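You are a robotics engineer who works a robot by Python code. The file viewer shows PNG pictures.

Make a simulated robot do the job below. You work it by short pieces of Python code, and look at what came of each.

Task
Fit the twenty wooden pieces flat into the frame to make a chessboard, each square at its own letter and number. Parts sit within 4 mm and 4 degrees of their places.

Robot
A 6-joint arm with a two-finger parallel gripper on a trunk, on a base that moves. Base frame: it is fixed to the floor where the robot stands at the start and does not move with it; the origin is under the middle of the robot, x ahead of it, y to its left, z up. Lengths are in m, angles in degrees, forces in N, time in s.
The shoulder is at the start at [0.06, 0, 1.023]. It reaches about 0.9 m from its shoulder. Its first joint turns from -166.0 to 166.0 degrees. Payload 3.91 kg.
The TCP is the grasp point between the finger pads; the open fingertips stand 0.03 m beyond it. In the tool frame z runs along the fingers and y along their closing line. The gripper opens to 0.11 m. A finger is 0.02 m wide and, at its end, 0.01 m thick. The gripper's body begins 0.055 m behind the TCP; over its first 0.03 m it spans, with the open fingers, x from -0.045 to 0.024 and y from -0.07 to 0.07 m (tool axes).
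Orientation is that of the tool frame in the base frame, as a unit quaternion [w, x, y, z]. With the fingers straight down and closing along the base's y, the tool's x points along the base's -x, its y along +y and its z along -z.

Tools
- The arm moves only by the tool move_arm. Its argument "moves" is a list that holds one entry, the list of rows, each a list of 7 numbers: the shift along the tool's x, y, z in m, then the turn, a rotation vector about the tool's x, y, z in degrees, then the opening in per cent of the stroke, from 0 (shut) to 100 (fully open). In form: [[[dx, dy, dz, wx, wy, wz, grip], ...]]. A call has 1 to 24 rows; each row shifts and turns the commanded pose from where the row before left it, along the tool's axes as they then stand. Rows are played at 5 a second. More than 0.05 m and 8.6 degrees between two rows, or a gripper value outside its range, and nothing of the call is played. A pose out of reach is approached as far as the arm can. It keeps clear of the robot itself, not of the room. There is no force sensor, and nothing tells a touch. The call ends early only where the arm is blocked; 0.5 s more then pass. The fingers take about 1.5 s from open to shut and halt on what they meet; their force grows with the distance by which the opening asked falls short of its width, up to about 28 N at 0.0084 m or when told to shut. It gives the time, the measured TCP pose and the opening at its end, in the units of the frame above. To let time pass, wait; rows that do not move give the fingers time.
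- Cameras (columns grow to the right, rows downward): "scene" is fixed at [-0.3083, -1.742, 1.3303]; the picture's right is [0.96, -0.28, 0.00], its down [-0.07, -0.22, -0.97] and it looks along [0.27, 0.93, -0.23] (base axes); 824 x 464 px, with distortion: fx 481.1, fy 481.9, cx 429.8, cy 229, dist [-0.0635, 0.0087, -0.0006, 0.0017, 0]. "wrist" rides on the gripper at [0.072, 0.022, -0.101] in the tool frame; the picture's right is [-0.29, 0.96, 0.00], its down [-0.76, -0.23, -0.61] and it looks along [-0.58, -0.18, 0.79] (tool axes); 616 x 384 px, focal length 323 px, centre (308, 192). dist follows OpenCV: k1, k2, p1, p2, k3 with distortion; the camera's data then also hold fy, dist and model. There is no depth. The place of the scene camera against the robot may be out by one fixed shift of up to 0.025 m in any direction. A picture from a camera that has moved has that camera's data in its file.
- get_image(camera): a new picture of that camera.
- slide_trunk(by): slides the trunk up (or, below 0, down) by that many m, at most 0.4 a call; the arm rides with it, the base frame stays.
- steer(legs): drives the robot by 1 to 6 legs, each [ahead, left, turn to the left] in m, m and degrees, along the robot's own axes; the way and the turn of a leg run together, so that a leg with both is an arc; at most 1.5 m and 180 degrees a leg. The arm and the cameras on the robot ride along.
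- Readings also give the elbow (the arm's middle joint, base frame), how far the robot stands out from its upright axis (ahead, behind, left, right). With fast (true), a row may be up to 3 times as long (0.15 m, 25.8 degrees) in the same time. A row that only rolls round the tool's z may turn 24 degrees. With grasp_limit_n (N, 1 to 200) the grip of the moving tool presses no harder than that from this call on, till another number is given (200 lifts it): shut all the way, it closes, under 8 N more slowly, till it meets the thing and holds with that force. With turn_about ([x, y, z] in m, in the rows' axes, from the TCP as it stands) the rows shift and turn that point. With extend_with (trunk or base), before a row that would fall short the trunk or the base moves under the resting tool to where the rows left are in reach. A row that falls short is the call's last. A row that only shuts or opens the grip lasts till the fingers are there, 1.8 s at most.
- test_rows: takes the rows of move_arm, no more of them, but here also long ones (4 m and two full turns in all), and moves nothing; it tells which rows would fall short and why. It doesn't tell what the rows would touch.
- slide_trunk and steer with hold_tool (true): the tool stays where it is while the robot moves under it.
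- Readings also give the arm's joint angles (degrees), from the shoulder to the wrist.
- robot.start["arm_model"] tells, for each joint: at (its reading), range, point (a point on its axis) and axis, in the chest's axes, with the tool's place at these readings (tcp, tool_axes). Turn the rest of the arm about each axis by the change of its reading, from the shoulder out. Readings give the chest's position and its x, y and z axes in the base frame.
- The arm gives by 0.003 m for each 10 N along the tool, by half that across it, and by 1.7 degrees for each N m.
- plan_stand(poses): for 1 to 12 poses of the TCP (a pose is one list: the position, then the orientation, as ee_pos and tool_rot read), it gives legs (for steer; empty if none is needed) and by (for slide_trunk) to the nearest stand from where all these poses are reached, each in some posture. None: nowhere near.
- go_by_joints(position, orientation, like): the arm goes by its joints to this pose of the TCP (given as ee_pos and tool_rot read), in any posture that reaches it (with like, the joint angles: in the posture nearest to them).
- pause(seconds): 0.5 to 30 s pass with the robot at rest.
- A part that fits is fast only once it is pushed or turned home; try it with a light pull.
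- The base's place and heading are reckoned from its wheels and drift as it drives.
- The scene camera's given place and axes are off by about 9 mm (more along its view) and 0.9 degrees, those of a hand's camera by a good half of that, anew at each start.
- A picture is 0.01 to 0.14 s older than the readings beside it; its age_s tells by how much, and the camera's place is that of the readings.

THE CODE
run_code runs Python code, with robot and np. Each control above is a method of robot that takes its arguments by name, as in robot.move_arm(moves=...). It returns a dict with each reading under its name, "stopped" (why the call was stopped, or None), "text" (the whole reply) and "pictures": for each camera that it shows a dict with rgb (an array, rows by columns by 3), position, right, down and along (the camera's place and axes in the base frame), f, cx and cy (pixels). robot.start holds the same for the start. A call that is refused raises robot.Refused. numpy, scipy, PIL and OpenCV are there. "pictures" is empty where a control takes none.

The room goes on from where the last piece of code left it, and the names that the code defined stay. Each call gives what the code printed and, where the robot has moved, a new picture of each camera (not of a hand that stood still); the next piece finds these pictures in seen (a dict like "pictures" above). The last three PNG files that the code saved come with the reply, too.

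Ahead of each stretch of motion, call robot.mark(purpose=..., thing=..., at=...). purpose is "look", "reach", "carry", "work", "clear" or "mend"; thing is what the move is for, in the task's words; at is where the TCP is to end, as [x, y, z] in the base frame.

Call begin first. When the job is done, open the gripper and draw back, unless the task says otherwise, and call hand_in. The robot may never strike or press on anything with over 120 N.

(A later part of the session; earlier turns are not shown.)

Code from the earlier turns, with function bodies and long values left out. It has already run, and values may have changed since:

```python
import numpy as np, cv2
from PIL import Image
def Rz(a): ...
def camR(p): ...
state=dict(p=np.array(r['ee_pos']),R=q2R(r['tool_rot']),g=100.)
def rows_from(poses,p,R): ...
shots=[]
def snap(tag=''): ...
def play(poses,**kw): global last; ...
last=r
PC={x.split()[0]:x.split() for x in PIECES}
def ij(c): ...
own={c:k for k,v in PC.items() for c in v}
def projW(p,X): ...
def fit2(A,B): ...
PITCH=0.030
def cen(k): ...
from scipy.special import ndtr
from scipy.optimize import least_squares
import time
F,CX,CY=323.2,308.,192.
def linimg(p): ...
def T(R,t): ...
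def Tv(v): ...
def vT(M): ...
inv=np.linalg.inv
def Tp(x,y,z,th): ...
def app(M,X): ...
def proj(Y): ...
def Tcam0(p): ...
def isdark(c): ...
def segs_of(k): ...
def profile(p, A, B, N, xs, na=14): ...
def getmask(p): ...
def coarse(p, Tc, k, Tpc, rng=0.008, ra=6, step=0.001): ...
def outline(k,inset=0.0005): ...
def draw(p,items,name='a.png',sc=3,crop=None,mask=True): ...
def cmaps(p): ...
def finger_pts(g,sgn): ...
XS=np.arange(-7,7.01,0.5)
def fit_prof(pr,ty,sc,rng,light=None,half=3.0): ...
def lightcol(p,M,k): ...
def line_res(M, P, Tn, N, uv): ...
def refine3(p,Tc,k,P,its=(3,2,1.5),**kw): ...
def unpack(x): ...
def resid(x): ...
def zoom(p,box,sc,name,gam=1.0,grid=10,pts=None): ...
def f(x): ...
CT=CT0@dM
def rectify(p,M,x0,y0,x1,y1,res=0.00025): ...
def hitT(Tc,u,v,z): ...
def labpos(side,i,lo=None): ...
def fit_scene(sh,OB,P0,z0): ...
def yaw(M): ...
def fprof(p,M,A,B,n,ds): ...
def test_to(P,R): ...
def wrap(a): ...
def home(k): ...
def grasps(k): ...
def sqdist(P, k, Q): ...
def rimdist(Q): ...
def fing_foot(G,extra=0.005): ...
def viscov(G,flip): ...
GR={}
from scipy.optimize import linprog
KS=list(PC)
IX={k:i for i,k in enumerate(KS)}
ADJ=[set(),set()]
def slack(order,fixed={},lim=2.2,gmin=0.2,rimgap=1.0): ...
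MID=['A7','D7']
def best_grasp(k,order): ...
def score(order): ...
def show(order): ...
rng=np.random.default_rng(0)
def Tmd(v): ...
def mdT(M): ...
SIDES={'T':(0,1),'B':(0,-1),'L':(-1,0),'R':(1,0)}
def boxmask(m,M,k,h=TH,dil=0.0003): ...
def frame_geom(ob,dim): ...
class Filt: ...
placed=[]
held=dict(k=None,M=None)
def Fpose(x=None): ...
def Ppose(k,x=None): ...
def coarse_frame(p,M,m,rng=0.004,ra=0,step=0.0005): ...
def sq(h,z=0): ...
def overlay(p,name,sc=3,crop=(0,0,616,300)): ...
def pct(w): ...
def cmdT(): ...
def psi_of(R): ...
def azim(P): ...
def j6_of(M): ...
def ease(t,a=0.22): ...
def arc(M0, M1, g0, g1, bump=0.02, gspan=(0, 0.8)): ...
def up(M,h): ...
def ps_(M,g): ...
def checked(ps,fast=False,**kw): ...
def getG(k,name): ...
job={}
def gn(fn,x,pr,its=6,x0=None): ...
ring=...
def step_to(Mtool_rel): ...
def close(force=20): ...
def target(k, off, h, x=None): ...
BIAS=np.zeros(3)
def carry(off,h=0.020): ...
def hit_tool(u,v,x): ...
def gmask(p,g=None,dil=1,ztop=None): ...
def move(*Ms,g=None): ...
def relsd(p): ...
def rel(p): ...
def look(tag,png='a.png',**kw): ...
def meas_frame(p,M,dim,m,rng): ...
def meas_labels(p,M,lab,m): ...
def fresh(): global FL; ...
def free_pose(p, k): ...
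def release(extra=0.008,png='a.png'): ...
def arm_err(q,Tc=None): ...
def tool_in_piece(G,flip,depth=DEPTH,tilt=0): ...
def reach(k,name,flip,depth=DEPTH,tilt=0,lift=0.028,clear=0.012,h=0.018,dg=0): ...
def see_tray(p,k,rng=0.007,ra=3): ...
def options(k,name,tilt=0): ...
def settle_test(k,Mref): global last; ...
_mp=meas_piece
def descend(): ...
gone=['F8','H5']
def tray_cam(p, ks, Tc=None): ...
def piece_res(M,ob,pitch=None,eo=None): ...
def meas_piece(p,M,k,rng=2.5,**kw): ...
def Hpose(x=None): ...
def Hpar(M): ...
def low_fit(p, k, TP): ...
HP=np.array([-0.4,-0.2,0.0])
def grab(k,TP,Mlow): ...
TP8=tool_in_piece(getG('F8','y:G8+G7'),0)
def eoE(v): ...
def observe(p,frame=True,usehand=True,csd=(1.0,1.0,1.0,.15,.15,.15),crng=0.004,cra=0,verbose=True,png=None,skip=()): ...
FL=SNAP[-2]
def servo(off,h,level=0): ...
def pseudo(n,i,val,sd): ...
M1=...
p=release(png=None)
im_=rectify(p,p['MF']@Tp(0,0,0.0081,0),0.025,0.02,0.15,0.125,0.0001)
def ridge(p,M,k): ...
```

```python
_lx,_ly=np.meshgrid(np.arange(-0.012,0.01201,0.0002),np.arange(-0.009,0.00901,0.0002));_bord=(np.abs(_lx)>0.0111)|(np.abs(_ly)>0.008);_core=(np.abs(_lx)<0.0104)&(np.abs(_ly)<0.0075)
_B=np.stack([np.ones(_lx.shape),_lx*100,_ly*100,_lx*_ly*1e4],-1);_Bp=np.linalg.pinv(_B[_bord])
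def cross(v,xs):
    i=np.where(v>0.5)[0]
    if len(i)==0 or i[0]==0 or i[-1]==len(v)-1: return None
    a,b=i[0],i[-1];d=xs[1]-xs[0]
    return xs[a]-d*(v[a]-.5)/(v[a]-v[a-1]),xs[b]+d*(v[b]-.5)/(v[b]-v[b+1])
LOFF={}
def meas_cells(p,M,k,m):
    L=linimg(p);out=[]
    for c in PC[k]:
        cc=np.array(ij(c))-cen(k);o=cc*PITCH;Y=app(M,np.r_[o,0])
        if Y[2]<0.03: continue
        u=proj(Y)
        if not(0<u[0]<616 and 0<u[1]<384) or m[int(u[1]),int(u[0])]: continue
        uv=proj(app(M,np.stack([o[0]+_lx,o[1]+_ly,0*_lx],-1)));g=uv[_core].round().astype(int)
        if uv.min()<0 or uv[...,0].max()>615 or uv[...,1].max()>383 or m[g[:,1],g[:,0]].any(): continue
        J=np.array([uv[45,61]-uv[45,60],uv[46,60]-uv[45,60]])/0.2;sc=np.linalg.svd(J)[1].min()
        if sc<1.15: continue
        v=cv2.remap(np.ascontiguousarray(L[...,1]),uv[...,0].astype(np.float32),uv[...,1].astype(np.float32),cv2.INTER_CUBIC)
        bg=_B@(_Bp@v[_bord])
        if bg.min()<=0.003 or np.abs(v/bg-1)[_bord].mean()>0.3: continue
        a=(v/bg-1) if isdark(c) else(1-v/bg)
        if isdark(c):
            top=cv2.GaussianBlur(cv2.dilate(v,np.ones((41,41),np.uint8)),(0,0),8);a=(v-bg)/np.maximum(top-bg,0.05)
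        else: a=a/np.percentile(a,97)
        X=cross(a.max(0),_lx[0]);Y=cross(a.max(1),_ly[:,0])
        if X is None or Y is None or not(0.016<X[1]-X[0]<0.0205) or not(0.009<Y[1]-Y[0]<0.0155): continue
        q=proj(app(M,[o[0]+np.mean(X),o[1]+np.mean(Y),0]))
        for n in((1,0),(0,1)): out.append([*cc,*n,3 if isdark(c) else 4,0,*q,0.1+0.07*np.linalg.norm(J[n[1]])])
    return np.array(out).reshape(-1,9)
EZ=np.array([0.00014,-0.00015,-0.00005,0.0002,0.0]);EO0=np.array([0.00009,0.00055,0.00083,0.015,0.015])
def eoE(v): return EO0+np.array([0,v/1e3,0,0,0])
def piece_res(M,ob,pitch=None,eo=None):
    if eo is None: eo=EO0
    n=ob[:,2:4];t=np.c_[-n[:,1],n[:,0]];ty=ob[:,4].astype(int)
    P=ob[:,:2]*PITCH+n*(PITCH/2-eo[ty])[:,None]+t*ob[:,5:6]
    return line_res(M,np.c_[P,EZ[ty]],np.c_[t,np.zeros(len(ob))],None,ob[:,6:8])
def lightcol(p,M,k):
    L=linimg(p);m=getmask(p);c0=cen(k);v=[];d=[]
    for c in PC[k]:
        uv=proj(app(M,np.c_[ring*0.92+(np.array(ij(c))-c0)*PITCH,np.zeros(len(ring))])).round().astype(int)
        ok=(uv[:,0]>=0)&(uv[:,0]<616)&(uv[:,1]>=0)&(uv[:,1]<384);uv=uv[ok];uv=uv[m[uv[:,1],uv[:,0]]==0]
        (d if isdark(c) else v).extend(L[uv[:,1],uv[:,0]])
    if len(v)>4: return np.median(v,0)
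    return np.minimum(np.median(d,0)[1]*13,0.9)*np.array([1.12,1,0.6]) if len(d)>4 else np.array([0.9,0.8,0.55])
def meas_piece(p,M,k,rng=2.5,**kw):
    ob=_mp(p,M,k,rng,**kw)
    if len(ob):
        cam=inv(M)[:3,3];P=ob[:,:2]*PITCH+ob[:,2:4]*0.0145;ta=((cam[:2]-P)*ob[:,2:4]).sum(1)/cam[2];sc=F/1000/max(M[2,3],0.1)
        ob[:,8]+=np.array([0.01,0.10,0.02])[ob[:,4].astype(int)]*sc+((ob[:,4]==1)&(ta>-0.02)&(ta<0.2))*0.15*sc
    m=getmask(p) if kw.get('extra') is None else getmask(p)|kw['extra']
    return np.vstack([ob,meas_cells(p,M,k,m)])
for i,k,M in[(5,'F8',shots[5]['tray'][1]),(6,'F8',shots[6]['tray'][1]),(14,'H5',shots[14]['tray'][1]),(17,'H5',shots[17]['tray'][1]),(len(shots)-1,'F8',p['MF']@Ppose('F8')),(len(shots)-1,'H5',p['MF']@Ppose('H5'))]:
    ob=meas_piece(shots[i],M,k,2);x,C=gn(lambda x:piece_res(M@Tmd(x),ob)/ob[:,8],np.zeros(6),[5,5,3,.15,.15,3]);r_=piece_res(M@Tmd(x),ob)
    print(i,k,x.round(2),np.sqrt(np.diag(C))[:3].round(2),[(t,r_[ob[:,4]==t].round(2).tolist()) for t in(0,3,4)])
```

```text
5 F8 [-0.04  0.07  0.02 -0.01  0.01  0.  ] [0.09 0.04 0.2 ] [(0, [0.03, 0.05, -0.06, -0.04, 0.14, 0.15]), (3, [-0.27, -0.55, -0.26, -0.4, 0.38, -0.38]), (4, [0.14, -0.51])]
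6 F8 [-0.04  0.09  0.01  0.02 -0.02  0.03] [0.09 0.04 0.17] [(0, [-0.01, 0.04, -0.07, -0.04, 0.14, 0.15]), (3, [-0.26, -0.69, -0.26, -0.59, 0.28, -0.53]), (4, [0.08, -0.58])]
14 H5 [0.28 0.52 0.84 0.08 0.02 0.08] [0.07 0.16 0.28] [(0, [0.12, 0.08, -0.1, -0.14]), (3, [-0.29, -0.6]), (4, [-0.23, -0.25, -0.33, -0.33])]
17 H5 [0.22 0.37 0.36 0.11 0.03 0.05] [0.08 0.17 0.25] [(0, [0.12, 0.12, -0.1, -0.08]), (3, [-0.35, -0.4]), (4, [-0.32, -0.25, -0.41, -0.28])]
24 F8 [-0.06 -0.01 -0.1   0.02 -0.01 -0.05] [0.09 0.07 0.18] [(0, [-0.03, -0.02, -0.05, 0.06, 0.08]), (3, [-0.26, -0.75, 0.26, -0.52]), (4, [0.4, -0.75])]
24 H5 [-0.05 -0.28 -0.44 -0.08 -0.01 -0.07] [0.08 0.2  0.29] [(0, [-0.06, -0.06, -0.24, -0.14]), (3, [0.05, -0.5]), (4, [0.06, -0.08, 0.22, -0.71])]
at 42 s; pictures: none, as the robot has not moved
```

```python
_mc=meas_cells
def meas_cells(p,M,k,m):
    ob=_mc(p,M,k,m)
    if len(ob):
        for o in ob:
            P=np.r_[o[:2]*PITCH,0];o[6:8]-=proj(app(M,P+[0.00004,0.00025,0]))-proj(app(M,P))
        ob[:,8]*=1.4
    return ob
def frame_geom(ob,dim):
    a,b,d,r=dim/1e3;n=ob[:,:2];t=np.c_[-n[:,1],n[:,0]];ty=ob[:,2].astype(int);ta=np.abs(ob[:,7]);f=r*(1+ta-np.sqrt(1+ta*ta))
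    R_=np.choose(ty,[b-f,a+f,a+0.6*r+0*f,a+0*f])
    return np.c_[n*R_[:,None]+t*ob[:,3:4],np.array([0,0,-0.1*r,-d])[ty]],np.c_[t,np.zeros(len(ob))]
def meas_frame(p,M,dim,m,rng):
    a,b,d,r=dim/1e3;cam=inv(M)[:3,3];out=[]
    for n in SIDES.values():
        n=np.array(n,float);t=np.array([-n[1],n[0]]);cn=cam[:2]@n
        tys=([0] if cn<b else[])+([1] if cn>a else[2,3])
        for ty in tys:
            ta=(cn-(b if ty==0 else a))/cam[2]
            for tc in np.arange(-0.133,0.134,0.014) if ty==0 else np.arange(-0.105,0.106,0.014):
                P,Tn=frame_geom(np.array([[*n,ty,tc,0,0,0,ta]]),dim);A,B=app(M,[P[0]-Tn[0]*.007,P[0]+Tn[0]*.007])
                if min(A[2],B[2])<0.03: continue
                u=proj((A+B)/2)
                if not(0<u[0]<616 and 0<u[1]<384) or m[int(u[1]),int(u[0])]: continue
                pr,mid,nn,sc,Ld,G=profile(p,A,B,M[:3,:2]@n,XS,na=20);wall=abs((proj((A+B)/2+M[:3,2]*d)-u)@nn)
                if ty==2 and wall<6: continue
                g=G[:,np.abs(XS)<=2.5].round().astype(int)
                if g[...,0].min()<1 or g[...,0].max()>614 or g[...,1].min()<1 or g[...,1].max()>382 or m[g[...,1],g[...,0]].any() or sc<0.55: continue
                sn=np.linalg.norm(pr[np.abs(XS)<=3].max(0))+0.02
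                f=fit_prof(pr/sn,'any',sc,rng if ty<2 else min(rng,2.6),half=2.5)
                if f is None or f[1]>0.08 or f[2]<0.2: continue
                co=f[3]
                if ty==0 and co[1,1]<1.6*co[0,1]: continue
                if ty==2 and co[1,0]<co[0,0]: continue
                if ty in(1,3) and not(co[1,0]/(co[1,1]+1e-3)>1.3*co[0,0]/(co[0,1]+1e-3) and co[0,0]<co[0,1]): continue
                out.append([*n,ty,tc,*(mid+nn*f[0]),[0.15+.05*sc,0.2+.05*sc,0.4+0.3*sc,0.45+(0.4 if wall<4 else 0)][ty]+2*f[1],ta])
    return np.array(out).reshape(-1,8)
_fresh=fresh
def fresh():
    _fresh();FL.add('dim',[120.4,145.5,7,1.0],[.6,.6,.5,.6]);FL.add('zp',8.12,0.25)
def coarse_dim(): return FL.g('dim')[:3]
def overlay(p,name,sc=3,crop=(0,0,616,300)):
    a,b=FL.g('dim')[:2]/1e3;it=[(p['MF'],sq(a),(0,255,255)),(p['MF'],sq(b),(0,255,255))]+[(p['MF']@Ppose(k),outline(k),(255,0,0)) for k in placed]
    if held['k']: it.append((Hpose(),outline(held['k']),(0,255,0)))
    draw(p,it,name,sc,crop)
job_=dict(job);print([(i,q['tag']) for i,q in enumerate(shots) if i>17])
fresh();held['k']=None;placed.clear()
for i in(0,1,4): observe(shots[i])
def rep(i,**kw): q=observe(shots[i],**kw);q['rel']=rel(q);print('   ',q['tag'],q['rel'].round(2),'arm',arm_err(q).round(2));return q
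job['k']='F8';M,ob=low_fit(shots[6],'F8',TP8);grab('F8',TP8,M);observe(shots[7],frame=False);FL.noise('H',[.1,.05,.1,.1,.15,.05])
rep(8);rep(10,usehand=False);q=rep(12,usehand=False)
held['k']=None;FL.drop('H');FL.add('F8',q['rel'][[0,1,5]],.5);placed.append('F8');observe(shots[13]);print(FL.g('F8').round(2),FL.g('zp'),FL.g('dim'),arm_err(shots[13]).round(2))
job.update(job_);M,ob=low_fit(job['low'],'H5',job['TP']);grab('H5',job['TP'],M);observe(job['closed'],frame=False);FL.noise('H',[.1,.05,.1,.1,.15,.05])
rep(19)
for i in(20,21,22,23): q=rep(i,usehand=False)
held['k']=None;FL.drop('H');FL.add('H5',q['rel'][[0,1,5]],.5);placed.append('H5');observe(shots[24],png='a.png')
print(FL.g('F8').round(2),FL.g('H5').round(2),FL.g('zp'),FL.g('dim').round(2),FL.sd('dim').round(2),arm_err(shots[24]).round(2))
```

```text
[(18, 'closed H5'), (19, 'hover H5'), (20, 'in H5'), (21, 'side H5'), (22, 'enter H5'), (23, 'down H5'), (24, 'released H5')]
  obs edges:41/0.5 labels:10/0.2 dC [ 0.09  0.08 -0.05 -0.02 -0.01 -0.03] 
  obs edges:16/0.7 labels:2/0.5 dC [-0.04 -0.04 -0.09 -0.   -0.03  0.01] 
  obs edges:16/0.7 labels:8/0.2 dC [-0.11  0.19 -0.17 -0.04 -0.03  0.05] 
  obs held:27/0.4  H [-1.35 -0.44  0.29 -0.2  -0.26 -0.02]
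  obs held:26/0.4 edges:32/0.2 labels:8/0.5 dC [-0.34  0.3   0.01 -0.04 -0.11 -0.07] H [-1.34 -0.44  0.25 -0.22 -0.24 -0.01]
    hover F8 [-1.15 -2.36 15.72  0.15 -0.04  0.01] arm [ 0.54  0.39 -0.09 -0.07  0.16 -0.01]
  obs edges:25/0.2 labels:2/0.2 dC [-1.09  0.98  0.65 -0.07 -0.05  0.01] H [-1.34 -0.44  0.25 -0.22 -0.24 -0.01]
    in F8 [-2.17 -2.01  2.71 -0.26  0.02  0.04] arm [ 0.99 -0.4  -0.74 -0.14 -0.06  0.  ]
  obs edges:24/0.2 labels:2/0.2 dC [ 0.51 -0.3  -0.59  0.01  0.01 -0.01] H [-1.34 -0.44  0.25 -0.22 -0.24 -0.01]
    down F8 [ 0.73  0.08  0.47 -0.43  0.02 -0.09] arm [ 2.   -0.15  0.46 -0.1  -0.22 -0.11]
  obs edges:21/0.2 labels:2/0.3 F8:30/0.4 dC [-0.32  0.19 -0.62 -0.02 -0.02  0.08] 
[ 0.49  0.09 -0.13] [7.97420338] [120.24209087 145.82163007   6.57245261   1.1064212 ] [ 1.28 -0.24 -0.03 -0.11  0.4  -0.12]
  obs held:13/0.6  H [ 0.54 -0.35  0.27 -0.08 -0.01  0.01]
  obs held:14/0.4 edges:22/0.7 labels:2/0.8 F8:4/0.3 dC [-0.28 -1.4  -1.03  0.01 -0.07 -0.08] H [ 0.44 -0.28  0.47 -0.14 -0.07 -0.01]
    hover H5 [ -1.75 -32.11  17.93   0.68   0.86   0.25] arm [-0.52  1.09 -0.72 -0.3   0.07  0.41]
  obs edges:16/0.5 labels:2/0.3 F8:4/0.2 dC [-0.51 -1.36 -0.69  0.03  0.   -0.11] H [ 0.44 -0.28  0.47 -0.14 -0.07 -0.01]
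    in H5 [ -1.86 -32.48   3.99   0.31  -0.1   -0.23] arm [ 0.28 -0.05 -0.28 -0.06  0.07  0.15]
  obs edges:15/0.5 labels:2/0.2 F8:5/0.2 dC [ 0.08 -0.42 -0.91  0.01 -0.   -0.06] H [ 0.44 -0.28  0.47 -0.14 -0.07 -0.01]
    side H5 [  0.45 -32.49   3.12   0.19   0.05   0.04] arm [ 1.06 -0.8   1.02 -0.2  -0.05  0.23]
  obs edges:13/0.5 labels:2/0.1 F8:9/0.6 dC [-0.49 -0.9  -0.98  0.07 -0.01  0.01] H [ 0.44 -0.28  0.47 -0.14 -0.07 -0.01]
    enter H5 [  0.5  -27.89   1.7    0.02   0.11   0.  ] arm [ 2.39 -0.96  0.47 -0.27 -0.24  0.23]
  obs edges:13/0.6 labels:2/0.2 F8:21/0.4 dC [ 0.17 -1.09 -0.21  0.01  0.02 -0.01] H [ 0.44 -0.28  0.47 -0.14 -0.07 -0.01]
    down H5 [ 0.55  0.89  1.47  0.07  0.02 -0.04] arm [ 2.35 -1.41  1.27 -0.22 -0.19  0.27]
  obs edges:10/0.6 labels:2/0.5 F8:22/0.6 H5:16/0.3 dC [ 0.32  0.32 -1.82 -0.05 -0.09 -0.01] 
[ 0.02  0.22 -0.05] [0.5  0.73 0.03] [8.29321337] [120.46 145.93   6.8    0.74] [0.19 0.15 0.1  0.2 ] [ 1.15  0.02  0.36 -0.31 -0.15 -0.16]
at 42 s; pictures: a.png
```

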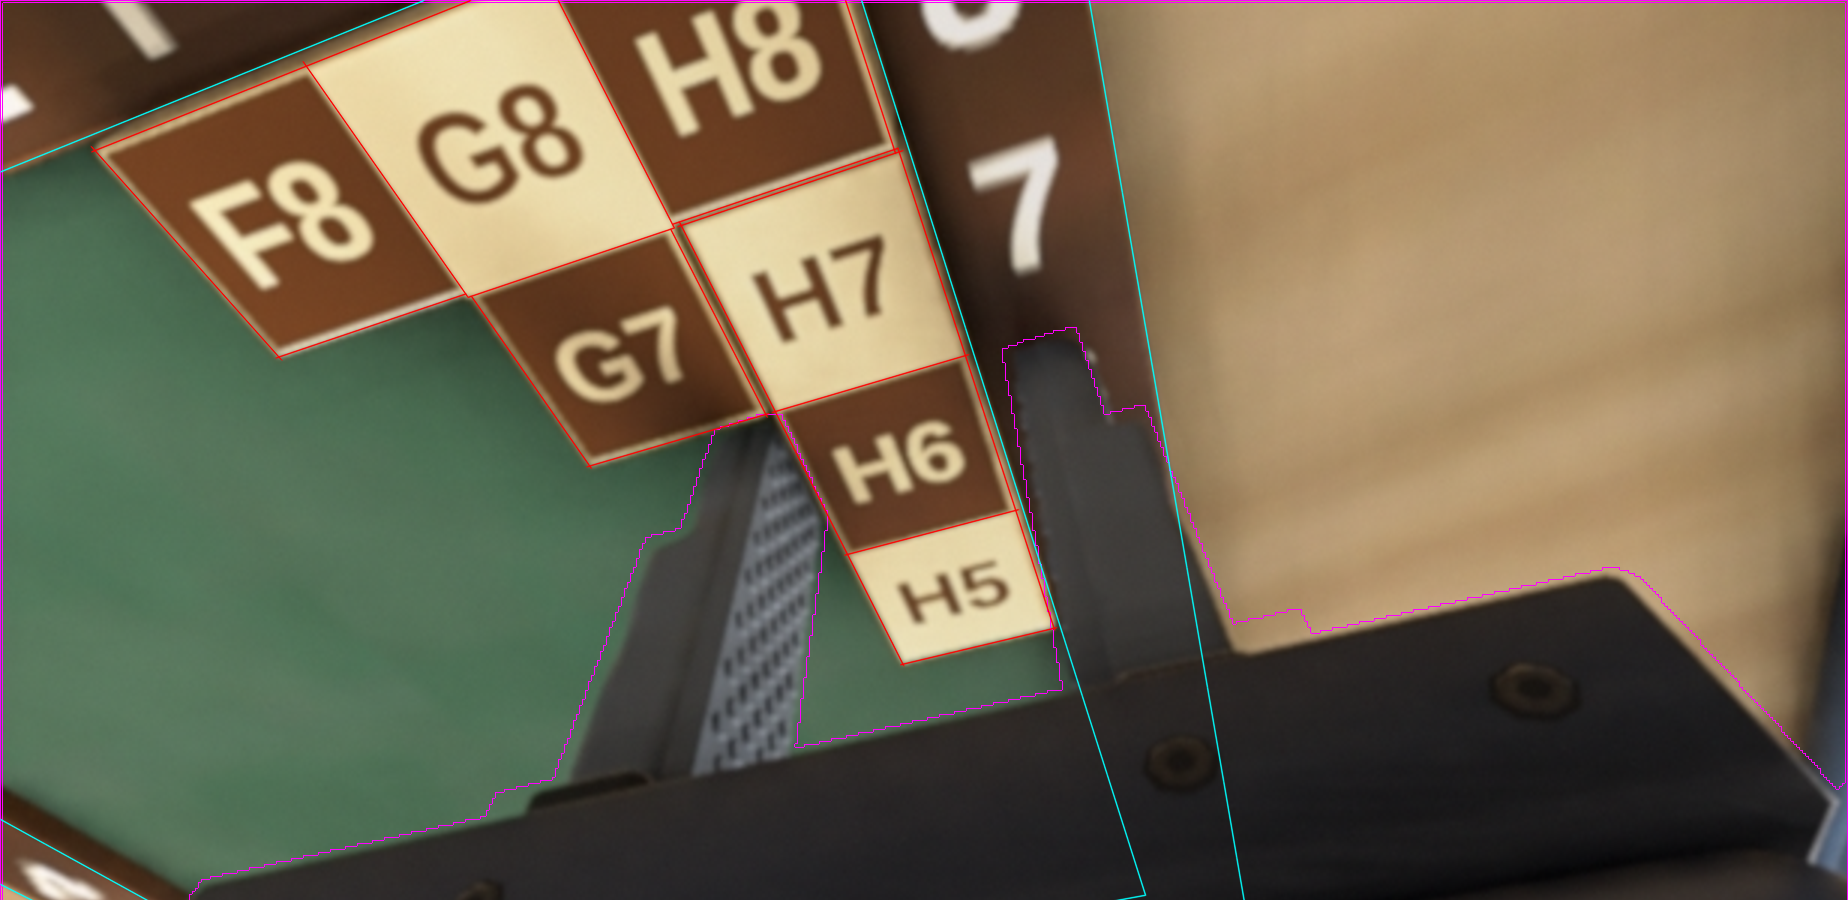

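```python
GAP,RGAP=0.85,0.55
def slack(order,fixed={},lim=2.2,gmin=0.08):
    pos={k:i for i,k in enumerate(order)};pos['lo']=pos['hi']=-1;tot=0;D={};CL={}
    for ax in(0,1):
        A=[];b=[]
        def row(t,rhs):
            v=np.zeros(120)
            for i_,c_ in t: v[i_]+=c_
            A.append(v);b.append(rhs)
        dv=lambda k,c:[] if k in('lo','hi') else[(IX[k],c)]
        gp=lambda p,q: RGAP if p=='lo' or q=='hi' else GAP
        for p,q in ADJ[ax]:
            if all(z in fixed or z in('lo','hi') for z in(p,q)): continue
            row(dv(p,1)+dv(q,-1),gp(p,q)-gmin)
        for k in KS:
            if k in fixed: continue
            for p,q in ADJ[ax]:
                if q!=k or pos[p]>pos[k]: continue
                for p2,q2 in ADJ[ax]:
                    if p2!=k or pos[q2]>pos[k]: continue
                    t=[(100+IX[k],1)] if p=='lo' or q2=='hi' else[(20+IX[k],1),(40+IX[k],1),(60+IX[k],1)]
                    row(t+dv(p,1)+dv(q2,-1),gp(p,k)+gp(k,q2))
            row([(IX[k],1),(80+IX[k],-1)],0);row([(IX[k],-1),(80+IX[k],-1)],0)
        bd=[(fixed[k][ax],)*2 if k in fixed else(-lim,lim) for k in KS]+[(-5,2.2)]*20+[(0,.7)]*20+[(0,1.1)]*20+[(0,9)]*20+[(-5,1.2)]*20
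        so=linprog(np.r_[np.zeros(20),-8*np.ones(20),-3.5*np.ones(20),-np.ones(20),0.05*np.ones(20),-9*np.ones(20)],A_ub=np.array(A),b_ub=b,bounds=bd,method='highs')
        if so.x is None: return 999,None,None
        tot+=so.fun+20*(17.6+2.45+1.1+10.8)
        for k in KS: D.setdefault(k,[0,0])[ax]=so.x[IX[k]]; CL.setdefault(k,[0,0,0,0])[ax]=so.x[20+IX[k]]+so.x[40+IX[k]]+so.x[60+IX[k]];CL[k][2+ax]=so.x[100+IX[k]]
    return tot,D,CL
def fixed_now(): return {k:FL.g(k)[:2] for k in placed}
def best_grasp(k,order):
    i=order.index(k);st='B' if i<min(order.index(m) for m in MID) else 'F2' if k in MID else 'F1';before=set(order[:i]);best=(99,None)
    for G in GR[k]:
        if G['rim']<0.002 or any(d<0.003 and o not in before for o,d in G['near'].items()): continue
        c=1.0*bool(G['bl']&before)+np.linalg.norm(G['g'])*30+min(v[1] for v in G['vis'])*2
        if st!='F2': c+=max(0,max(G['d'][st])-0.675)*(100 if k!='E3' else 40)
        if c<best[0]: best=(c,G)
    return best
def score(order): return slack(order,fixed_now())[0]*0.6+sum(best_grasp(k,order)[0] for k in order[len(placed):])
def show(order):
    t,D,CL=slack(order,fixed_now());print(order,round(t,1),round(score(order),1))
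    for i,k in enumerate(order):
        if k in placed: continue
        G=best_grasp(k,order)[1];print('  ',k,G['name'],'DROP' if G['bl']&set(order[:i]) else '',np.round(D[k],1),np.round(CL[k],1))
def anneal(order,groups,T_=22):
    cur_=order[:];cs=score(cur_);bs,bo=cs,cur_[:];t0=time.time()
    while time.time()-t0<T_:
        o=cur_[:];a,b=groups[rng.integers(len(groups))];i,j=rng.integers(a,b,2)
        if i==j: continue
        o.insert(j,o.pop(i));s_=score(o)
        if s_<cs+1.0*(1-(time.time()-t0)/T_)*rng.exponential(): cur_,cs=o,s_
        if cs<bs: bs,bo=cs,cur_[:]
    return bo
o1=anneal(['F8','H5','A1','C1','A3','B2','D2','B4','A5','E6','B7','H2','A7','D7','F5','G1','F1','F4','H4','E3'],[(2,12),(2,12),(12,14),(14,20)]);show(o1)
o2=anneal(['F8','H5','A1','C1','A3','B2','D2','B4','A5','E3','E6','B7','H2','A7','D7','F5','G1','F1','F4','H4'],[(2,13),(2,13),(13,15),(15,20)]);show(o2)
```

```text
['F8', 'H5', 'A1', 'C1', 'B2', 'D2', 'A3', 'H2', 'E6', 'B4', 'B7', 'A5', 'A7', 'D7', 'E3', 'F1', 'G1', 'F4', 'H4', 'F5'] 16.8 31.1
   A1 x:A2  [-0.2 -0.5] [4.  4.  1.2 1.2]
   C1 y:D1  [-1.  -0.5] [4.  4.  1.2 1.2]
   B2 x:B3  [-0.2 -1.2] [4.  4.  1.2 1.2]
   D2 x:D2 DROP [-1.  -1.2] [4.  4.  1.2 1.2]
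   A3 x:A4  [-0.  -1.2] [4.  4.  1.2 1.2]
   H2 x:H2+H3  [ 0.5 -0.2] [4.  4.  1.2 1.2]
   E6 y:E6+E7  [-0.   0.2] [4.  4.  1.2 1.2]
   B4 x:C5  [-0.2 -2. ] [4.  4.  1.2 1.2]
   B7 x:B7+C7  [-0.2  0.2] [4.  4.  1.2 1.2]
   A5 y:A5+A6+B5+B6 DROP [-0. -0.] [4.  3.1 1.2 1.2]
   A7 x:A8+B8+C8  [-0.2 -0. ] [4.  4.  1.2 1.2]
   D7 x:D8+E8 DROP [-0. -0.] [1.9 4.  1.2 1.2]
   E3 y:E3+E4+E5 DROP [-1.  1.] [4.  3.9 1.2 1.2]
   F1 y:F1+F2  [-1.7 -0.2] [4.  3.1 1.2 1.2]
   G1 y:G1+G2  [-0.  -0.2] [3.9 4.  1.2 1.2]
   F4 y:F4+F3 DROP [-1.7 -1. ] [3.1 4.  1.2 1.2]
   H4 y:H4 DROP [ 0.5 -1. ] [3.9 2.6 1.2 1.2]
   F5 x:F5 DROP [-0. -0.] [2.2 2.9 1.2 1.2]
['F8', 'H5', 'D2', 'B2', 'E6', 'A1', 'A3', 'H2', 'C1', 'B4', 'E3', 'B7', 'A5', 'A7', 'D7', 'F1', 'G1', 'F4', 'H4', 'F5'] 18.0 32.5
   D2 x:D2  [-1.  -0.2] [4.  4.  1.2 1.2]
   B2 y:B2+B3  [-0.2 -0.2] [4.  4.  1.2 1.2]
   E6 y:E6+E7  [-0.   0.2] [4.  4.  1.2 1.2]
   A1 y:A1+A2  [-0.2 -0.2] [4.  4.  1.2 1.2]
   A3 x:A4  [-0. -1.] [4.  4.  1.2 1.2]
   H2 x:H2+H3  [ 0.5 -0.2] [4.  4.  1.2 1.2]
   C1 y:E1  [-1.  -0.5] [4.  4.  1.2 1.2]
   B4 x:C5  [-0.2 -1. ] [4.  4.  1.2 1.2]
   E3 x:E3 DROP [-1.  1.] [4.  2.9 1.2 1.2]
   B7 x:B7+C7  [-0.2  0.2] [4.  4.  1.2 1.2]
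   A5 y:A5+A6+B5+B6 DROP [-0. -0.] [4.  2.9 1.2 1.2]
   A7 x:A8+B8+C8  [-0.2 -0. ] [4.  4.  1.2 1.2]
   D7 x:D8+E8 DROP [-0. -0.] [1.9 4.  1.2 1.2]
   F1 y:F1+F2  [-1.7 -0.2] [4.  3.1 1.2 1.2]
   G1 y:G1+G2  [-0.  -0.2] [3.9 4.  1.2 1.2]
   F4 y:F4+F3 DROP [-1.7 -1. ] [3.1 4.  1.2 1.2]
   H4 y:H4 DROP [ 0.5 -1. ] [3.9 2.6 1.2 1.2]
   F5 x:F5 DROP [-0. -0.] [2.2 2.9 1.2 1.2]
at 42 s; pictures: none, as the robot has not moved
```

```python
ORDER=o1
for k,n in[('A1','x:A2'),('A1','y:B1'),('A1','y:A1+A2'),('C1','y:D1'),('B2','x:B3'),('D2','x:D2'),('A3','x:A4'),('H2','x:H2+H3'),('H2','x:H3'),('H2','y:H2+H3'),('E6','y:E6+E7'),('E6','x:E6'),('B4','x:C5'),('B7','x:B7+C7'),('A5','x:A6+B6'),('A5','y:A5+A6')]: options(k,n)
```

```text
A1 x:A2 flip 0 j6 now -5 pick 81 place 157 wrist dist 0.439 0.666 vis 13 0.19
A1 x:A2 flip 1 j6 now -5 pick -99 place -23 wrist dist 0.439 0.666 vis 7 0.28
A1 y:B1 flip 0 j6 now -5 pick 174 place -110 wrist dist 0.406 0.683 vis 13 0.13
A1 y:B1 flip 1 j6 now -5 pick -6 place 70 wrist dist 0.406 0.683 vis 5 0.77
A1 y:A1+A2 flip 0 j6 now -5 pick 173 place -113 wrist dist 0.437 0.680 vis 15 0.29
A1 y:A1+A2 flip 1 j6 now -5 pick -7 place 67 wrist dist 0.437 0.680 vis 15 0.15
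C1 y:D1 flip 0 j6 now -5 pick 149 place -105 wrist dist 0.622 0.665 vis 11 0.17
C1 y:D1 flip 1 j6 now -5 pick -31 place 75 wrist dist 0.622 0.665 vis 11 0.17
B2 x:B3 flip 0 j6 now -5 pick 173 place 158 wrist dist 0.648 0.627 vis 13 0.19
B2 x:B3 flip 1 j6 now -5 pick -7 place -22 wrist dist 0.648 0.627 vis 7 0.28
D2 x:D2 flip 0 j6 now -5 pick 80 place 164 wrist dist 0.481 0.636 vis 7 0.28
D2 x:D2 flip 1 j6 now -5 pick -100 place -16 wrist dist 0.481 0.636 vis 13 0.19
A3 x:A4 flip 0 j6 now -5 pick -86 place 155 wrist dist 0.620 0.611 vis 8 0.25
A3 x:A4 flip 1 j6 now -5 pick 94 place -25 wrist dist 0.620 0.611 vis 5 0.71
H2 x:H2+H3 flip 0 j6 now -5 pick -141 place 175 wrist dist 0.613 0.600 vis 5 0.41
H2 x:H2+H3 flip 1 j6 now -5 pick 39 place -5 wrist dist 0.613 0.600 vis 5 0.40
H2 x:H3 flip 0 j6 now -5 pick -140 place 175 wrist dist 0.601 0.585 vis 8 0.25
H2 x:H3 flip 1 j6 now -5 pick 40 place -5 wrist dist 0.601 0.585 vis 5 0.71
H2 y:H2+H3 flip 0 j6 now -5 pick -51 place -95 wrist dist 0.613 0.600 vis 9 0.54
H2 y:H2+H3 flip 1 j6 now -5 pick 129 place 85 wrist dist 0.613 0.600 vis 9 0.53
E6 y:E6+E7 flip 0 j6 now -5 pick 148 place -106 wrist dist 0.478 0.498 vis 13 0.45
E6 y:E6+E7 flip 1 j6 now -5 pick -32 place 74 wrist dist 0.478 0.498 vis 15 0.15
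E6 x:E6 flip 0 j6 now -5 pick 60 place 164 wrist dist 0.471 0.513 vis 5 0.77
E6 x:E6 flip 1 j6 now -5 pick -120 place -16 wrist dist 0.471 0.513 vis 13 0.13
B4 x:C5 flip 0 j6 now -5 pick 39 place 159 wrist dist 0.611 0.560 vis 18 0.09
B4 x:C5 flip 1 j6 now -5 pick -141 place -21 wrist dist 0.611 0.560 vis 6 0.39
B7 x:B7+C7 flip 0 j6 now -5 pick -68 place 155 wrist dist 0.678 0.511 vis 20 0.14
B7 x:B7+C7 flip 1 j6 now -5 pick 112 place -25 wrist dist 0.678 0.511 vis 13 0.46
A5 x:A6+B6 flip 0 j6 now -5 pick -156 place 154 wrist dist 0.536 0.551 vis 19 0.12
A5 x:A6+B6 flip 1 j6 now -5 pick 24 place -26 wrist dist 0.536 0.551 vis 17 0.30
A5 y:A5+A6 flip 0 j6 now -5 pick -68 place -117 wrist dist 0.544 0.571 vis 17 0.29
A5 y:A5+A6 flip 1 j6 now -5 pick 112 place 63 wrist dist 0.544 0.571 vis 19 0.12
at 42 s; pictures: none, as the robot has not moved
```

```python
def close(force=20):
    k=job['k'];play([ps_(cmdT(),0)],grasp_limit_n=force)
    w=last['grip_width'];assert abs(w-job['G']['w'])<0.003,w
    grab(k,job['TP'],job['Mlow']);p=snap('closed '+k);p['cmd']=cmdT();observe(p,frame=False);job['closed']=p;gone.append(k);return p
def descend():
    k=job['k'];M0=cmdT();W=M0@CT@job['Mpre']@job['TP'];g=state['g']
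    tip=np.array([0,0,0.03]);da=wrap(psi_of(W[:3,:3])-psi_of(M0[:3,:3]))
    M1=T(Rz(da)@M0[:3,:3],[0,0,0]);M1[:3,3]=app(W,tip)-M1[:3,:3]@tip;H=M0[2,3]-M1[2,3]
    checked([ps_(up(M1,0.65*H),g),ps_(up(M1,0.2*H),g),ps_(M1,g)])
    p=snap('low '+k);p['cmd']=cmdT();job['low']=p;job['Mlow'],ob=low_fit(p,k,job['TP']);p['tray']=(k,job['Mlow'],ob);e=mdT(CT@job['Mlow']@job['TP'])
    print('  low n %d rms %.2f'%(len(ob),piece_res(job['Mlow'],ob).std()),'tool-frame error',e.round(2))
    assert np.abs(e[:2]).max()<2.8 and abs(e[2])<1.8,e
    return p
def carry(off,h=0.020,png='a.png'):
    k=job['k'];M0=cmdT();h_=FL.g('H').copy();h_[3]=HP[1];h_[4]*=0.7
    M1=Fpose()@target(k,off,h)@inv(Tmd(h_)@inv(job['TP']));M1[:3,3]+=BIAS
    robot.mark(purpose='carry',thing='wooden piece '+'-'.join(PC[k]),at=up(M1,-h)[:3,3].round(4).tolist())
    ps,fast=arc(up(M0,0.028),up(M1,0.004),0,0,bump=0.02)
    checked([ps_(up(M0,0.008),0),ps_(up(M0,0.028),0)]+ps+([ps_(M1,0)] if len(ps)<22 else[]),fast)
    FL.noise('H',[.1,.05,.1,.1,.15,.05]);FL.noise('F',[.4,.4,.3,.02,.02,.03])
    return look('hover',png=png)
def room(k):
    # offsets (mm) between which piece k, square to the frame, touches nothing: [[xlo,xhi],[ylo,yhi]] and the same for pieces alone
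    out=np.array([[-99.,99.],[-99.,99.]]);pc=out.copy()
    for c in PC[k]:
        i=np.array(ij(c))
        for ax in(0,1):
            for sg in(-1,1):
                j=i.copy();j[ax]+=sg;s_=(sg+1)//2;f=min if sg>0 else max
                if not 0<=j[ax]<8: out[ax,s_]=f(out[ax,s_],sg*RGAP);continue
                o=own[chr(65+j[0])+str(j[1]+1)]
                if o==k or o not in placed: continue
                for e in(-1,1):
                    v=np.zeros(2);v[ax]=-sg*0.015;v[1-ax]=e*0.0145;d=(app(Ppose(o),np.r_[(j-cen(o))*PITCH+v,0])[:2]-((j-3.5)*PITCH+v))[ax]*1e3
                    out[ax,s_]=f(out[ax,s_],d+sg*GAP);pc[ax,s_]=f(pc[ax,s_],d+sg*GAP)
    return out,pc
def look(tag,png='a.png',**kw):
    p=snap(tag+' '+job['k']);p['cmd']=cmdT()
    if held['k'] and tag!='hover':
        kw.setdefault('usehand',False);M=Hpose();ob=meas_piece(p,M,held['k'],3.5)
        x,C=gn(lambda x:piece_res(M@Tmd(x),ob)/ob[:,8],np.zeros(6),[1,1,1,1,1,1]);e=piece_res(M,ob)
        if np.sqrt(np.mean((e/ob[:,8])**2))>1.3 or len(ob)<5: print('  !! piece moved in the hand?',len(ob),x.round(2))
    observe(p,png=png,**kw);job['p']=p
    if held['k']: p['rel']=rel(p);print('  ',tag,'piece from home',p['rel'].round(2),'sd',relsd(p)[:3].round(2),'arm',arm_err(p).round(2))
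    return p
def play(poses,**kw):
    global last
    for i in range(0,len(poses),24):
        ch=poses[i:i+24]
        last=robot.move_arm(moves=[rows_from(ch,state['p'],state['R'])],**kw)
        state.update(p=ch[-1][0].copy(),R=ch[-1][1].copy(),g=ch[-1][2])
        if last['stopped']: print('STOPPED',last['stopped']); break
    e=np.array(last['ee_pos'])-state['p']
    print('t',last['time'],'err',(e*1000).round(1),'grip',last['grip_width'],'J',last['joint angles'])
    return last
def plan():
    D=slack(placed+[k for k in ORDER if k not in placed],fixed_now())[1]
    if D is None: print('plan: infeasible');return
    print('plan',{k:np.round(D[k],1).tolist() for k in ORDER if k not in placed});return D
def fetch(k,name,flip,off,h=0.020,**kw):
    reach(k,name,flip,**kw);descend();close();p=carry(off,h);print('  room',room(k)[0].round(2).tolist());return p
p=fetch('A1','y:A1+A2',1,(2,2),h=0.016)
```

```text
t 45.1 err [ 0.4 -1.8  1.2] grip 0.0711 J [-13.4, 39.8, 0.0, 92.2, 0.1, 48.0, -7.7]
  tray A1 score 0.99 vis 1.00 n 26 rms 0.27 world shift [ 4.7  0.3 -0.3] 0.3
t 46.1 err [ 0.3 -0.9  0.6] grip 0.0711 J [-13.5, 42.9, 0.0, 92.9, 0.1, 44.2, -7.6]
  low n 24 rms 0.29 tool-frame error [ 0.24  0.21 -0.93  0.23 -0.05 -0.3 ]
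t 47.3 err [ 0.7 -1.8 -0.1] grip 0.0586 J [-13.6, 43.0, 0.0, 92.7, 0.0, 44.5, -7.8]
  obs held:21/0.8  H [ 0.42 -0.17 -0.71 -0.05 -0.1   0.02]
t 52.7 err [-0.7 -0.8 -0.2] grip 0.0586 J [34.1, 77.4, 0.0, 17.9, -0.5, 85.0, 67.6]
  obs held:21/1.2 edges:25/0.3 labels:8/0.4 dC [ 0.33 -0.82 -0.67  0.06 -0.01 -0.02] H [ 0.72 -0.11 -1.05 -0.2  -0.19  0.19]
   hover piece from home [ 1.23  0.64 15.57  0.14  0.44 -0.08] sd [0.3  0.17 0.46] arm [ 1.44 -0.52 -0.69 -0.35  0.01  0.07]
  room [[-0.55, 99.0], [-0.55, 99.0]]
at 53 s; pictures: scene, wrist, a.png
```

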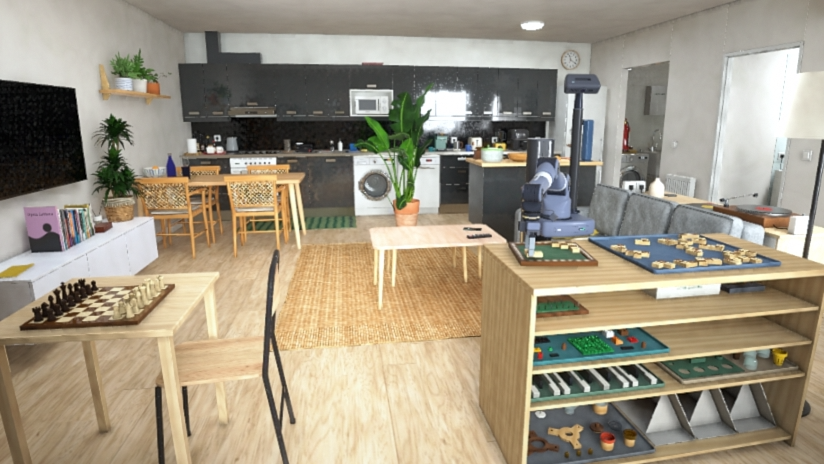

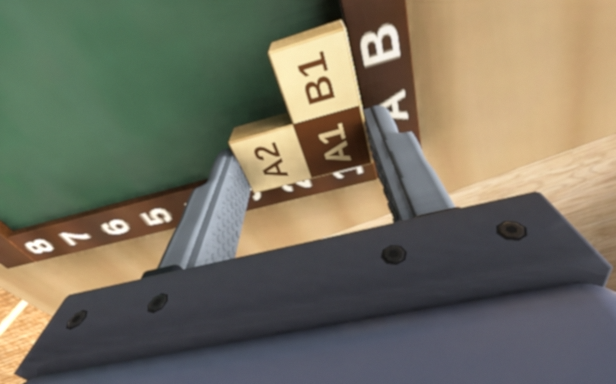

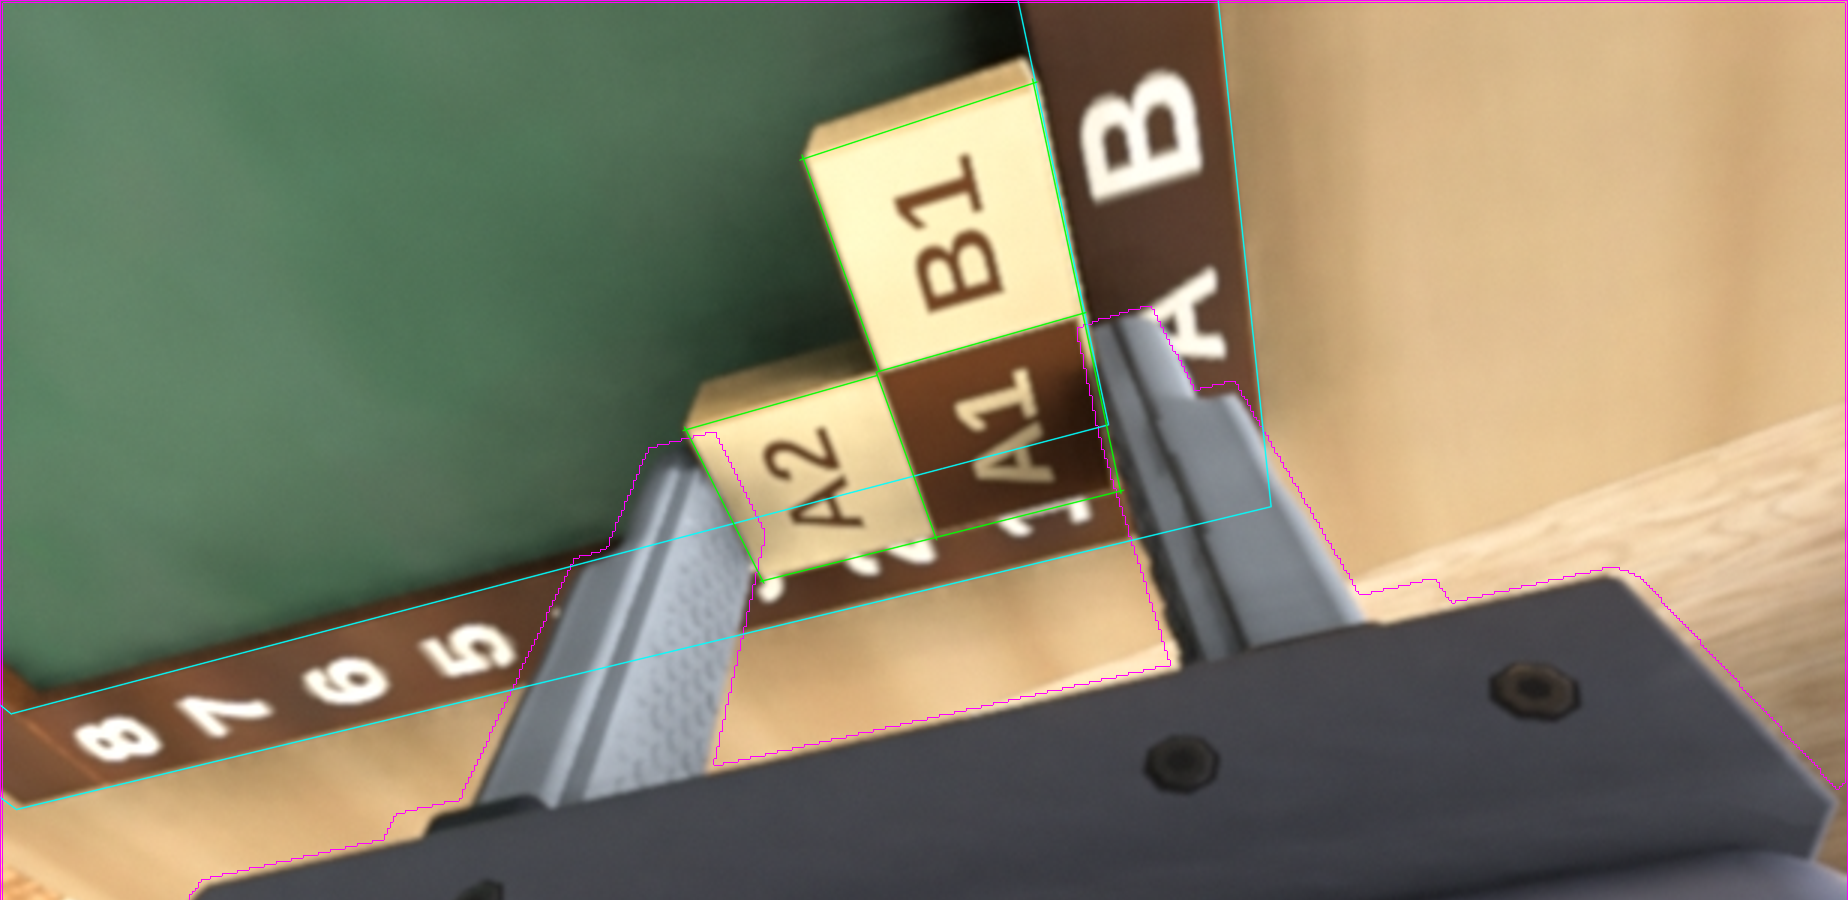

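```python
_fp=fit_prof
def fit_prof(pr,ty,sc,rng,light=None,half=3.0):
    if ty in('in','lt'):
        mx=pr[np.abs(XS)<=4].max(0);pr=pr.copy();light=light.copy()
        if mx[1]>0.93 and mx[2]<0.9: pr[:,0]=pr[:,1]=pr[:,2];light[:]=light[2]
        elif mx[0]>0.93: pr[:,0]=pr[:,1];light[0]=light[1]
    return _fp(pr,ty,sc,rng,light,half)
def lower(off,h=0.003):
    M1=servo(off,h);H=cmdT()[2,3]-M1[2,3];move(up(M1,0.75*H),up(M1,0.2*H),M1);return look('in',png=None)
def seat(off,h=0.0003,png=None):
    M1=servo(off,h);H=cmdT()[2,3]-M1[2,3];move(up(M1,0.6*H),M1);return look('down',png=png)
p=lower((1.3,1.3))
assert p['rel'][2]<5
p=seat((-0.6,-0.6),png='a.png')
```

```text
t 53.5 err [-0.2  1.3 -0.9] grip 0.0586 J [34.1, 77.7, 0.0, 19.3, -0.5, 83.3, 67.7]
  obs edges:33/0.3 labels:8/0.3 dC [ 0.01 -0.27 -0.99  0.04  0.    0.07] H [ 0.72 -0.11 -1.05 -0.2  -0.19  0.19]
   in piece from home [ 1.83  1.78  3.75  0.24  0.4  -0.13] sd [0.28 0.16 0.43] arm [ 0.81 -0.35 -0.04 -0.36  0.13 -0.06]
t 54.1 err [-0.   0.2  1.9] grip 0.0586 J [34.2, 79.0, 0.0, 17.1, -0.5, 84.2, 67.5]
  !! piece moved in the hand? 18 [ 0.4  -0.15  0.66  0.06 -0.39 -0.42]
  obs edges:32/0.2 labels:6/0.2 dC [-1.34 -0.59 -0.16  0.04 -0.07 -0.07] H [ 0.72 -0.11 -1.05 -0.2  -0.19  0.19]
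   down piece from home [-0.47 -0.65  1.5   0.18  0.28 -0.08] sd [0.28 0.16 0.43] arm [ 1.04 -0.37  1.19 -0.23  0.11 -0.14]
at 54 s; pictures: scene, wrist, a.png
```

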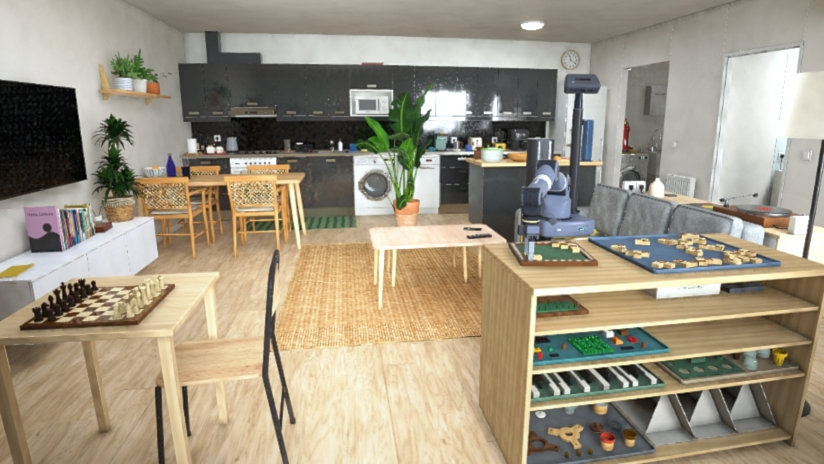

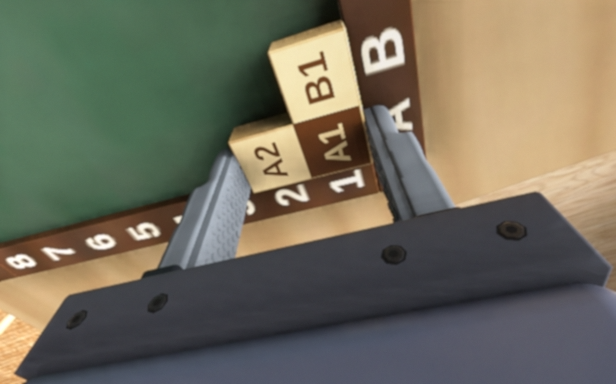

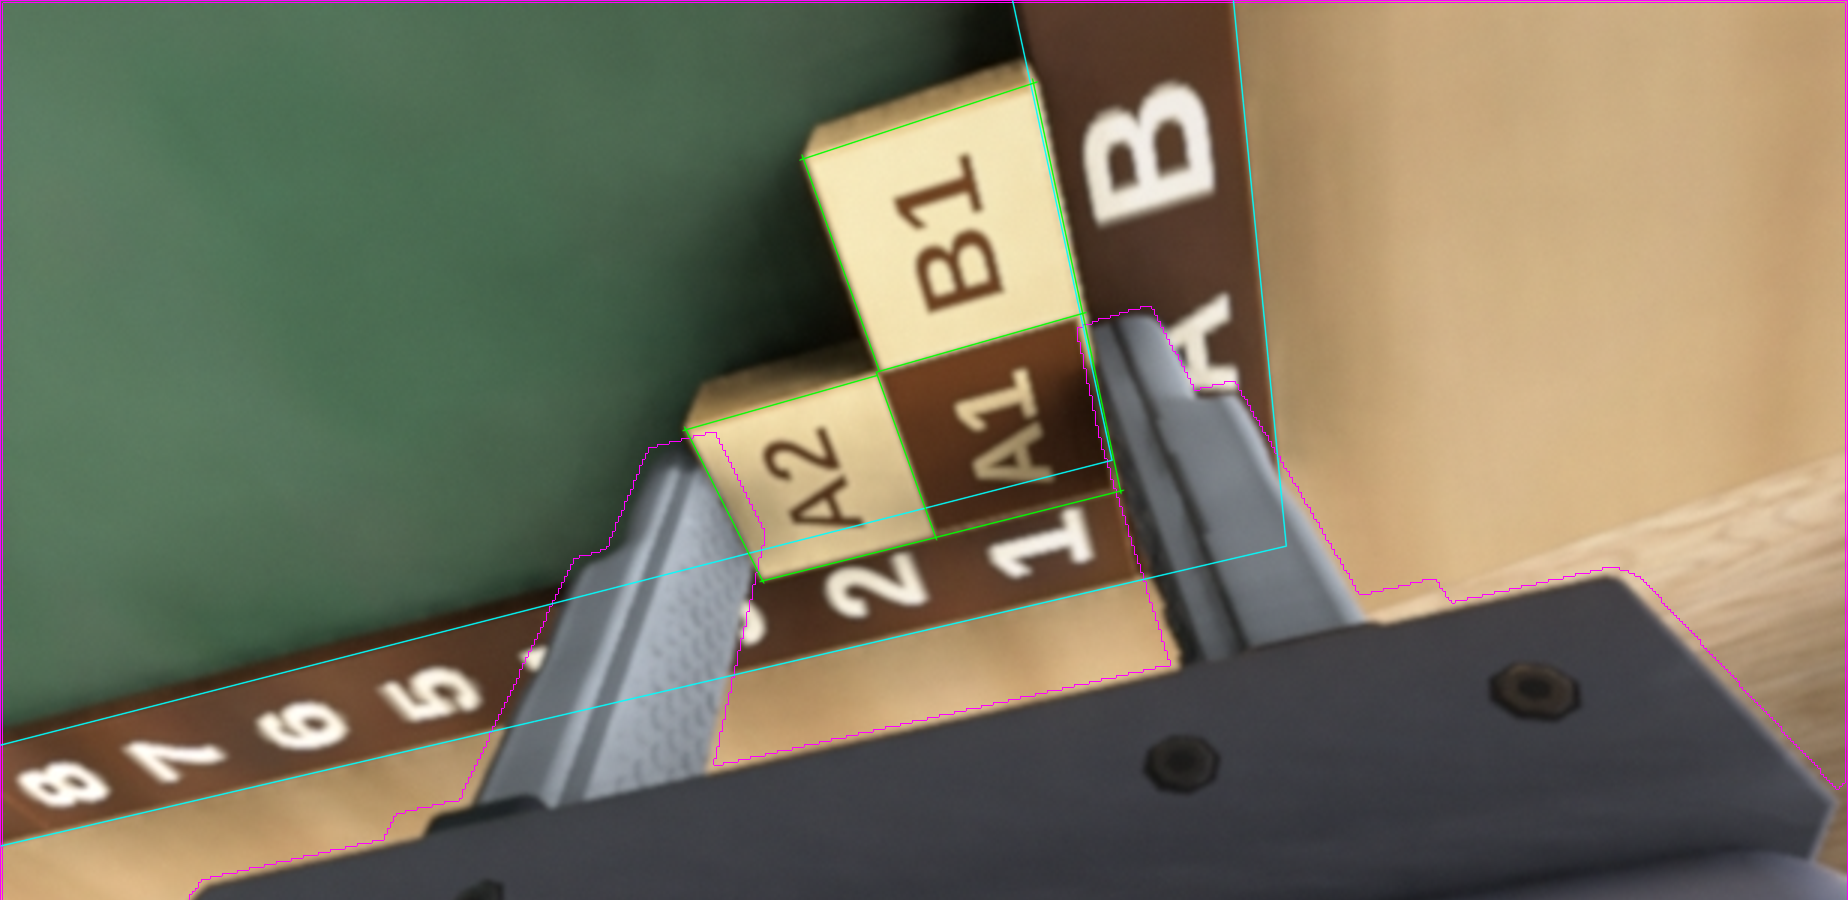

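```python
def release(extra=0.008,png=None):
    k=job['k'];r_=job['p']['rel'];robot.mark(purpose='clear',thing='wooden piece '+'-'.join(PC[k]),at=up(cmdT(),0.028)[:3,3].round(4).tolist())
    play([ps_(cmdT(),pct(job['G']['w']+extra))])
    held['k']=None;FL.drop('H');FL.add(k,[r_[0],r_[1],r_[5]],[.6,.6,.6])
    for o in placed:
        if any((o,k) in A or (k,o) in A for A in ADJ): FL.noise(o,[.25,.25,.2])
    placed.append(k);p=look('released',png=png)
    e,sd_,n,rms=free_pose(p,k);print('  laid',k,FL.g(k).round(2),'free fit',e.round(2),'sd z,tilt',sd_[2:5].round(2),n,round(rms,2),'zp',FL.g('zp').round(2),'arm',arm_err(p).round(2))
    print('  all',{o:FL.g(o).round(1).tolist() for o in placed},FL.g('dim').round(2));p['flat']=e
    return abs(e[2])<1.6 and np.abs(e[3:5]).max()<2.0
ok=release(png='b.png');assert ok
D=plan()
p=fetch('C1','y:D1',1,(1.5,1.8))
```

```text
t 54.7 err [0.4 0.3 1.8] grip 0.0664 J [34.2, 78.7, 0.0, 17.6, -0.4, 83.8, 67.5]
  obs edges:29/0.2 labels:6/0.1 A1:21/0.6 dC [-0.5  -0.41 -0.22  0.04 -0.01  0.09] 
  laid A1 [ 0.1  -0.36 -0.55] free fit [ 0.21 -0.39  0.2   0.08 -0.57 -0.57] sd z,tilt [0.34 0.54 0.56] 21 0.21 zp [8.23] arm [ 0.92 -0.13  1.02 -0.28 -0.05 -0.13]
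  all {'F8': [0.0, 0.3, -0.0], 'H5': [0.5, 0.8, 0.0], 'A1': [0.1, -0.4, -0.6]} [120.36 145.95   6.73   0.67]
plan {'C1': [-0.7, -0.5], 'B2': [-0.0, -1.1], 'D2': [-0.7, -1.1], 'A3': [-0.0, -1.1], 'H2': [0.5, -0.2], 'E6': [-0.0, 0.2], 'B4': [-0.2, -1.9], 'B7': [-0.2, 0.2], 'A5': [-0.0, -0.0], 'A7': [-0.2, -0.0], 'D7': [-0.0, -0.0], 'E3': [-1.0, 1.0], 'F1': [-1.4, -0.2], 'G1': [-0.0, -0.2], 'F4': [-1.7, -1.0], 'H4': [0.5, -1.0], 'F5': [-0.0, -0.0]}
t 60.1 err [ 0.1 -1.4 -2. ] grip 0.0414 J [-53.8, 63.8, 0.0, 44.9, -0.1, 71.4, -31.2]
  tray C1 score 0.88 vis 1.00 n 24 rms 0.22 world shift [3.2 1.2 0.8] 0.2
t 61.2 err [-0.3  0.5 -1.1] grip 0.0414 J [-54.1, 65.7, 0.0, 45.8, -0.1, 68.8, -31.5]
  low n 24 rms 0.28 tool-frame error [-0.23 -0.19 -0.54  0.15 -0.33  0.14]
t 62.2 err [-0.7  0.3 -1. ] grip 0.0285 J [-54.0, 65.4, 0.0, 46.3, 0.1, 68.2, -31.6]
  obs held:12/0.7  H [-0.56 -0.29 -0.42 -0.09 -0.21  0.08]
t 67.6 err [ 0.7 -3.7  1.3] grip 0.0285 J [26.3, 73.1, 0.0, 25.7, -0.2, 81.2, 75.3]
  obs held:9/0.6 edges:12/0.7 labels:4/0.3 dC [-0.36 -0.53 -0.62 -0.04 -0.13  0.  ] H [-0.59 -0.26 -0.36 -0.17 -0.14  0.1 ]
   hover piece from home [ 1.97 -2.46 20.28 -0.04  0.28  0.08] sd [0.49 0.18 0.6 ] arm [ 3.97  1.49  0.34 -0.24 -0.15  0.1 ]
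  room [[-0.69, 99.0], [-0.55, 99.0]]
at 68 s; pictures: scene, wrist, b.png, a.png
```

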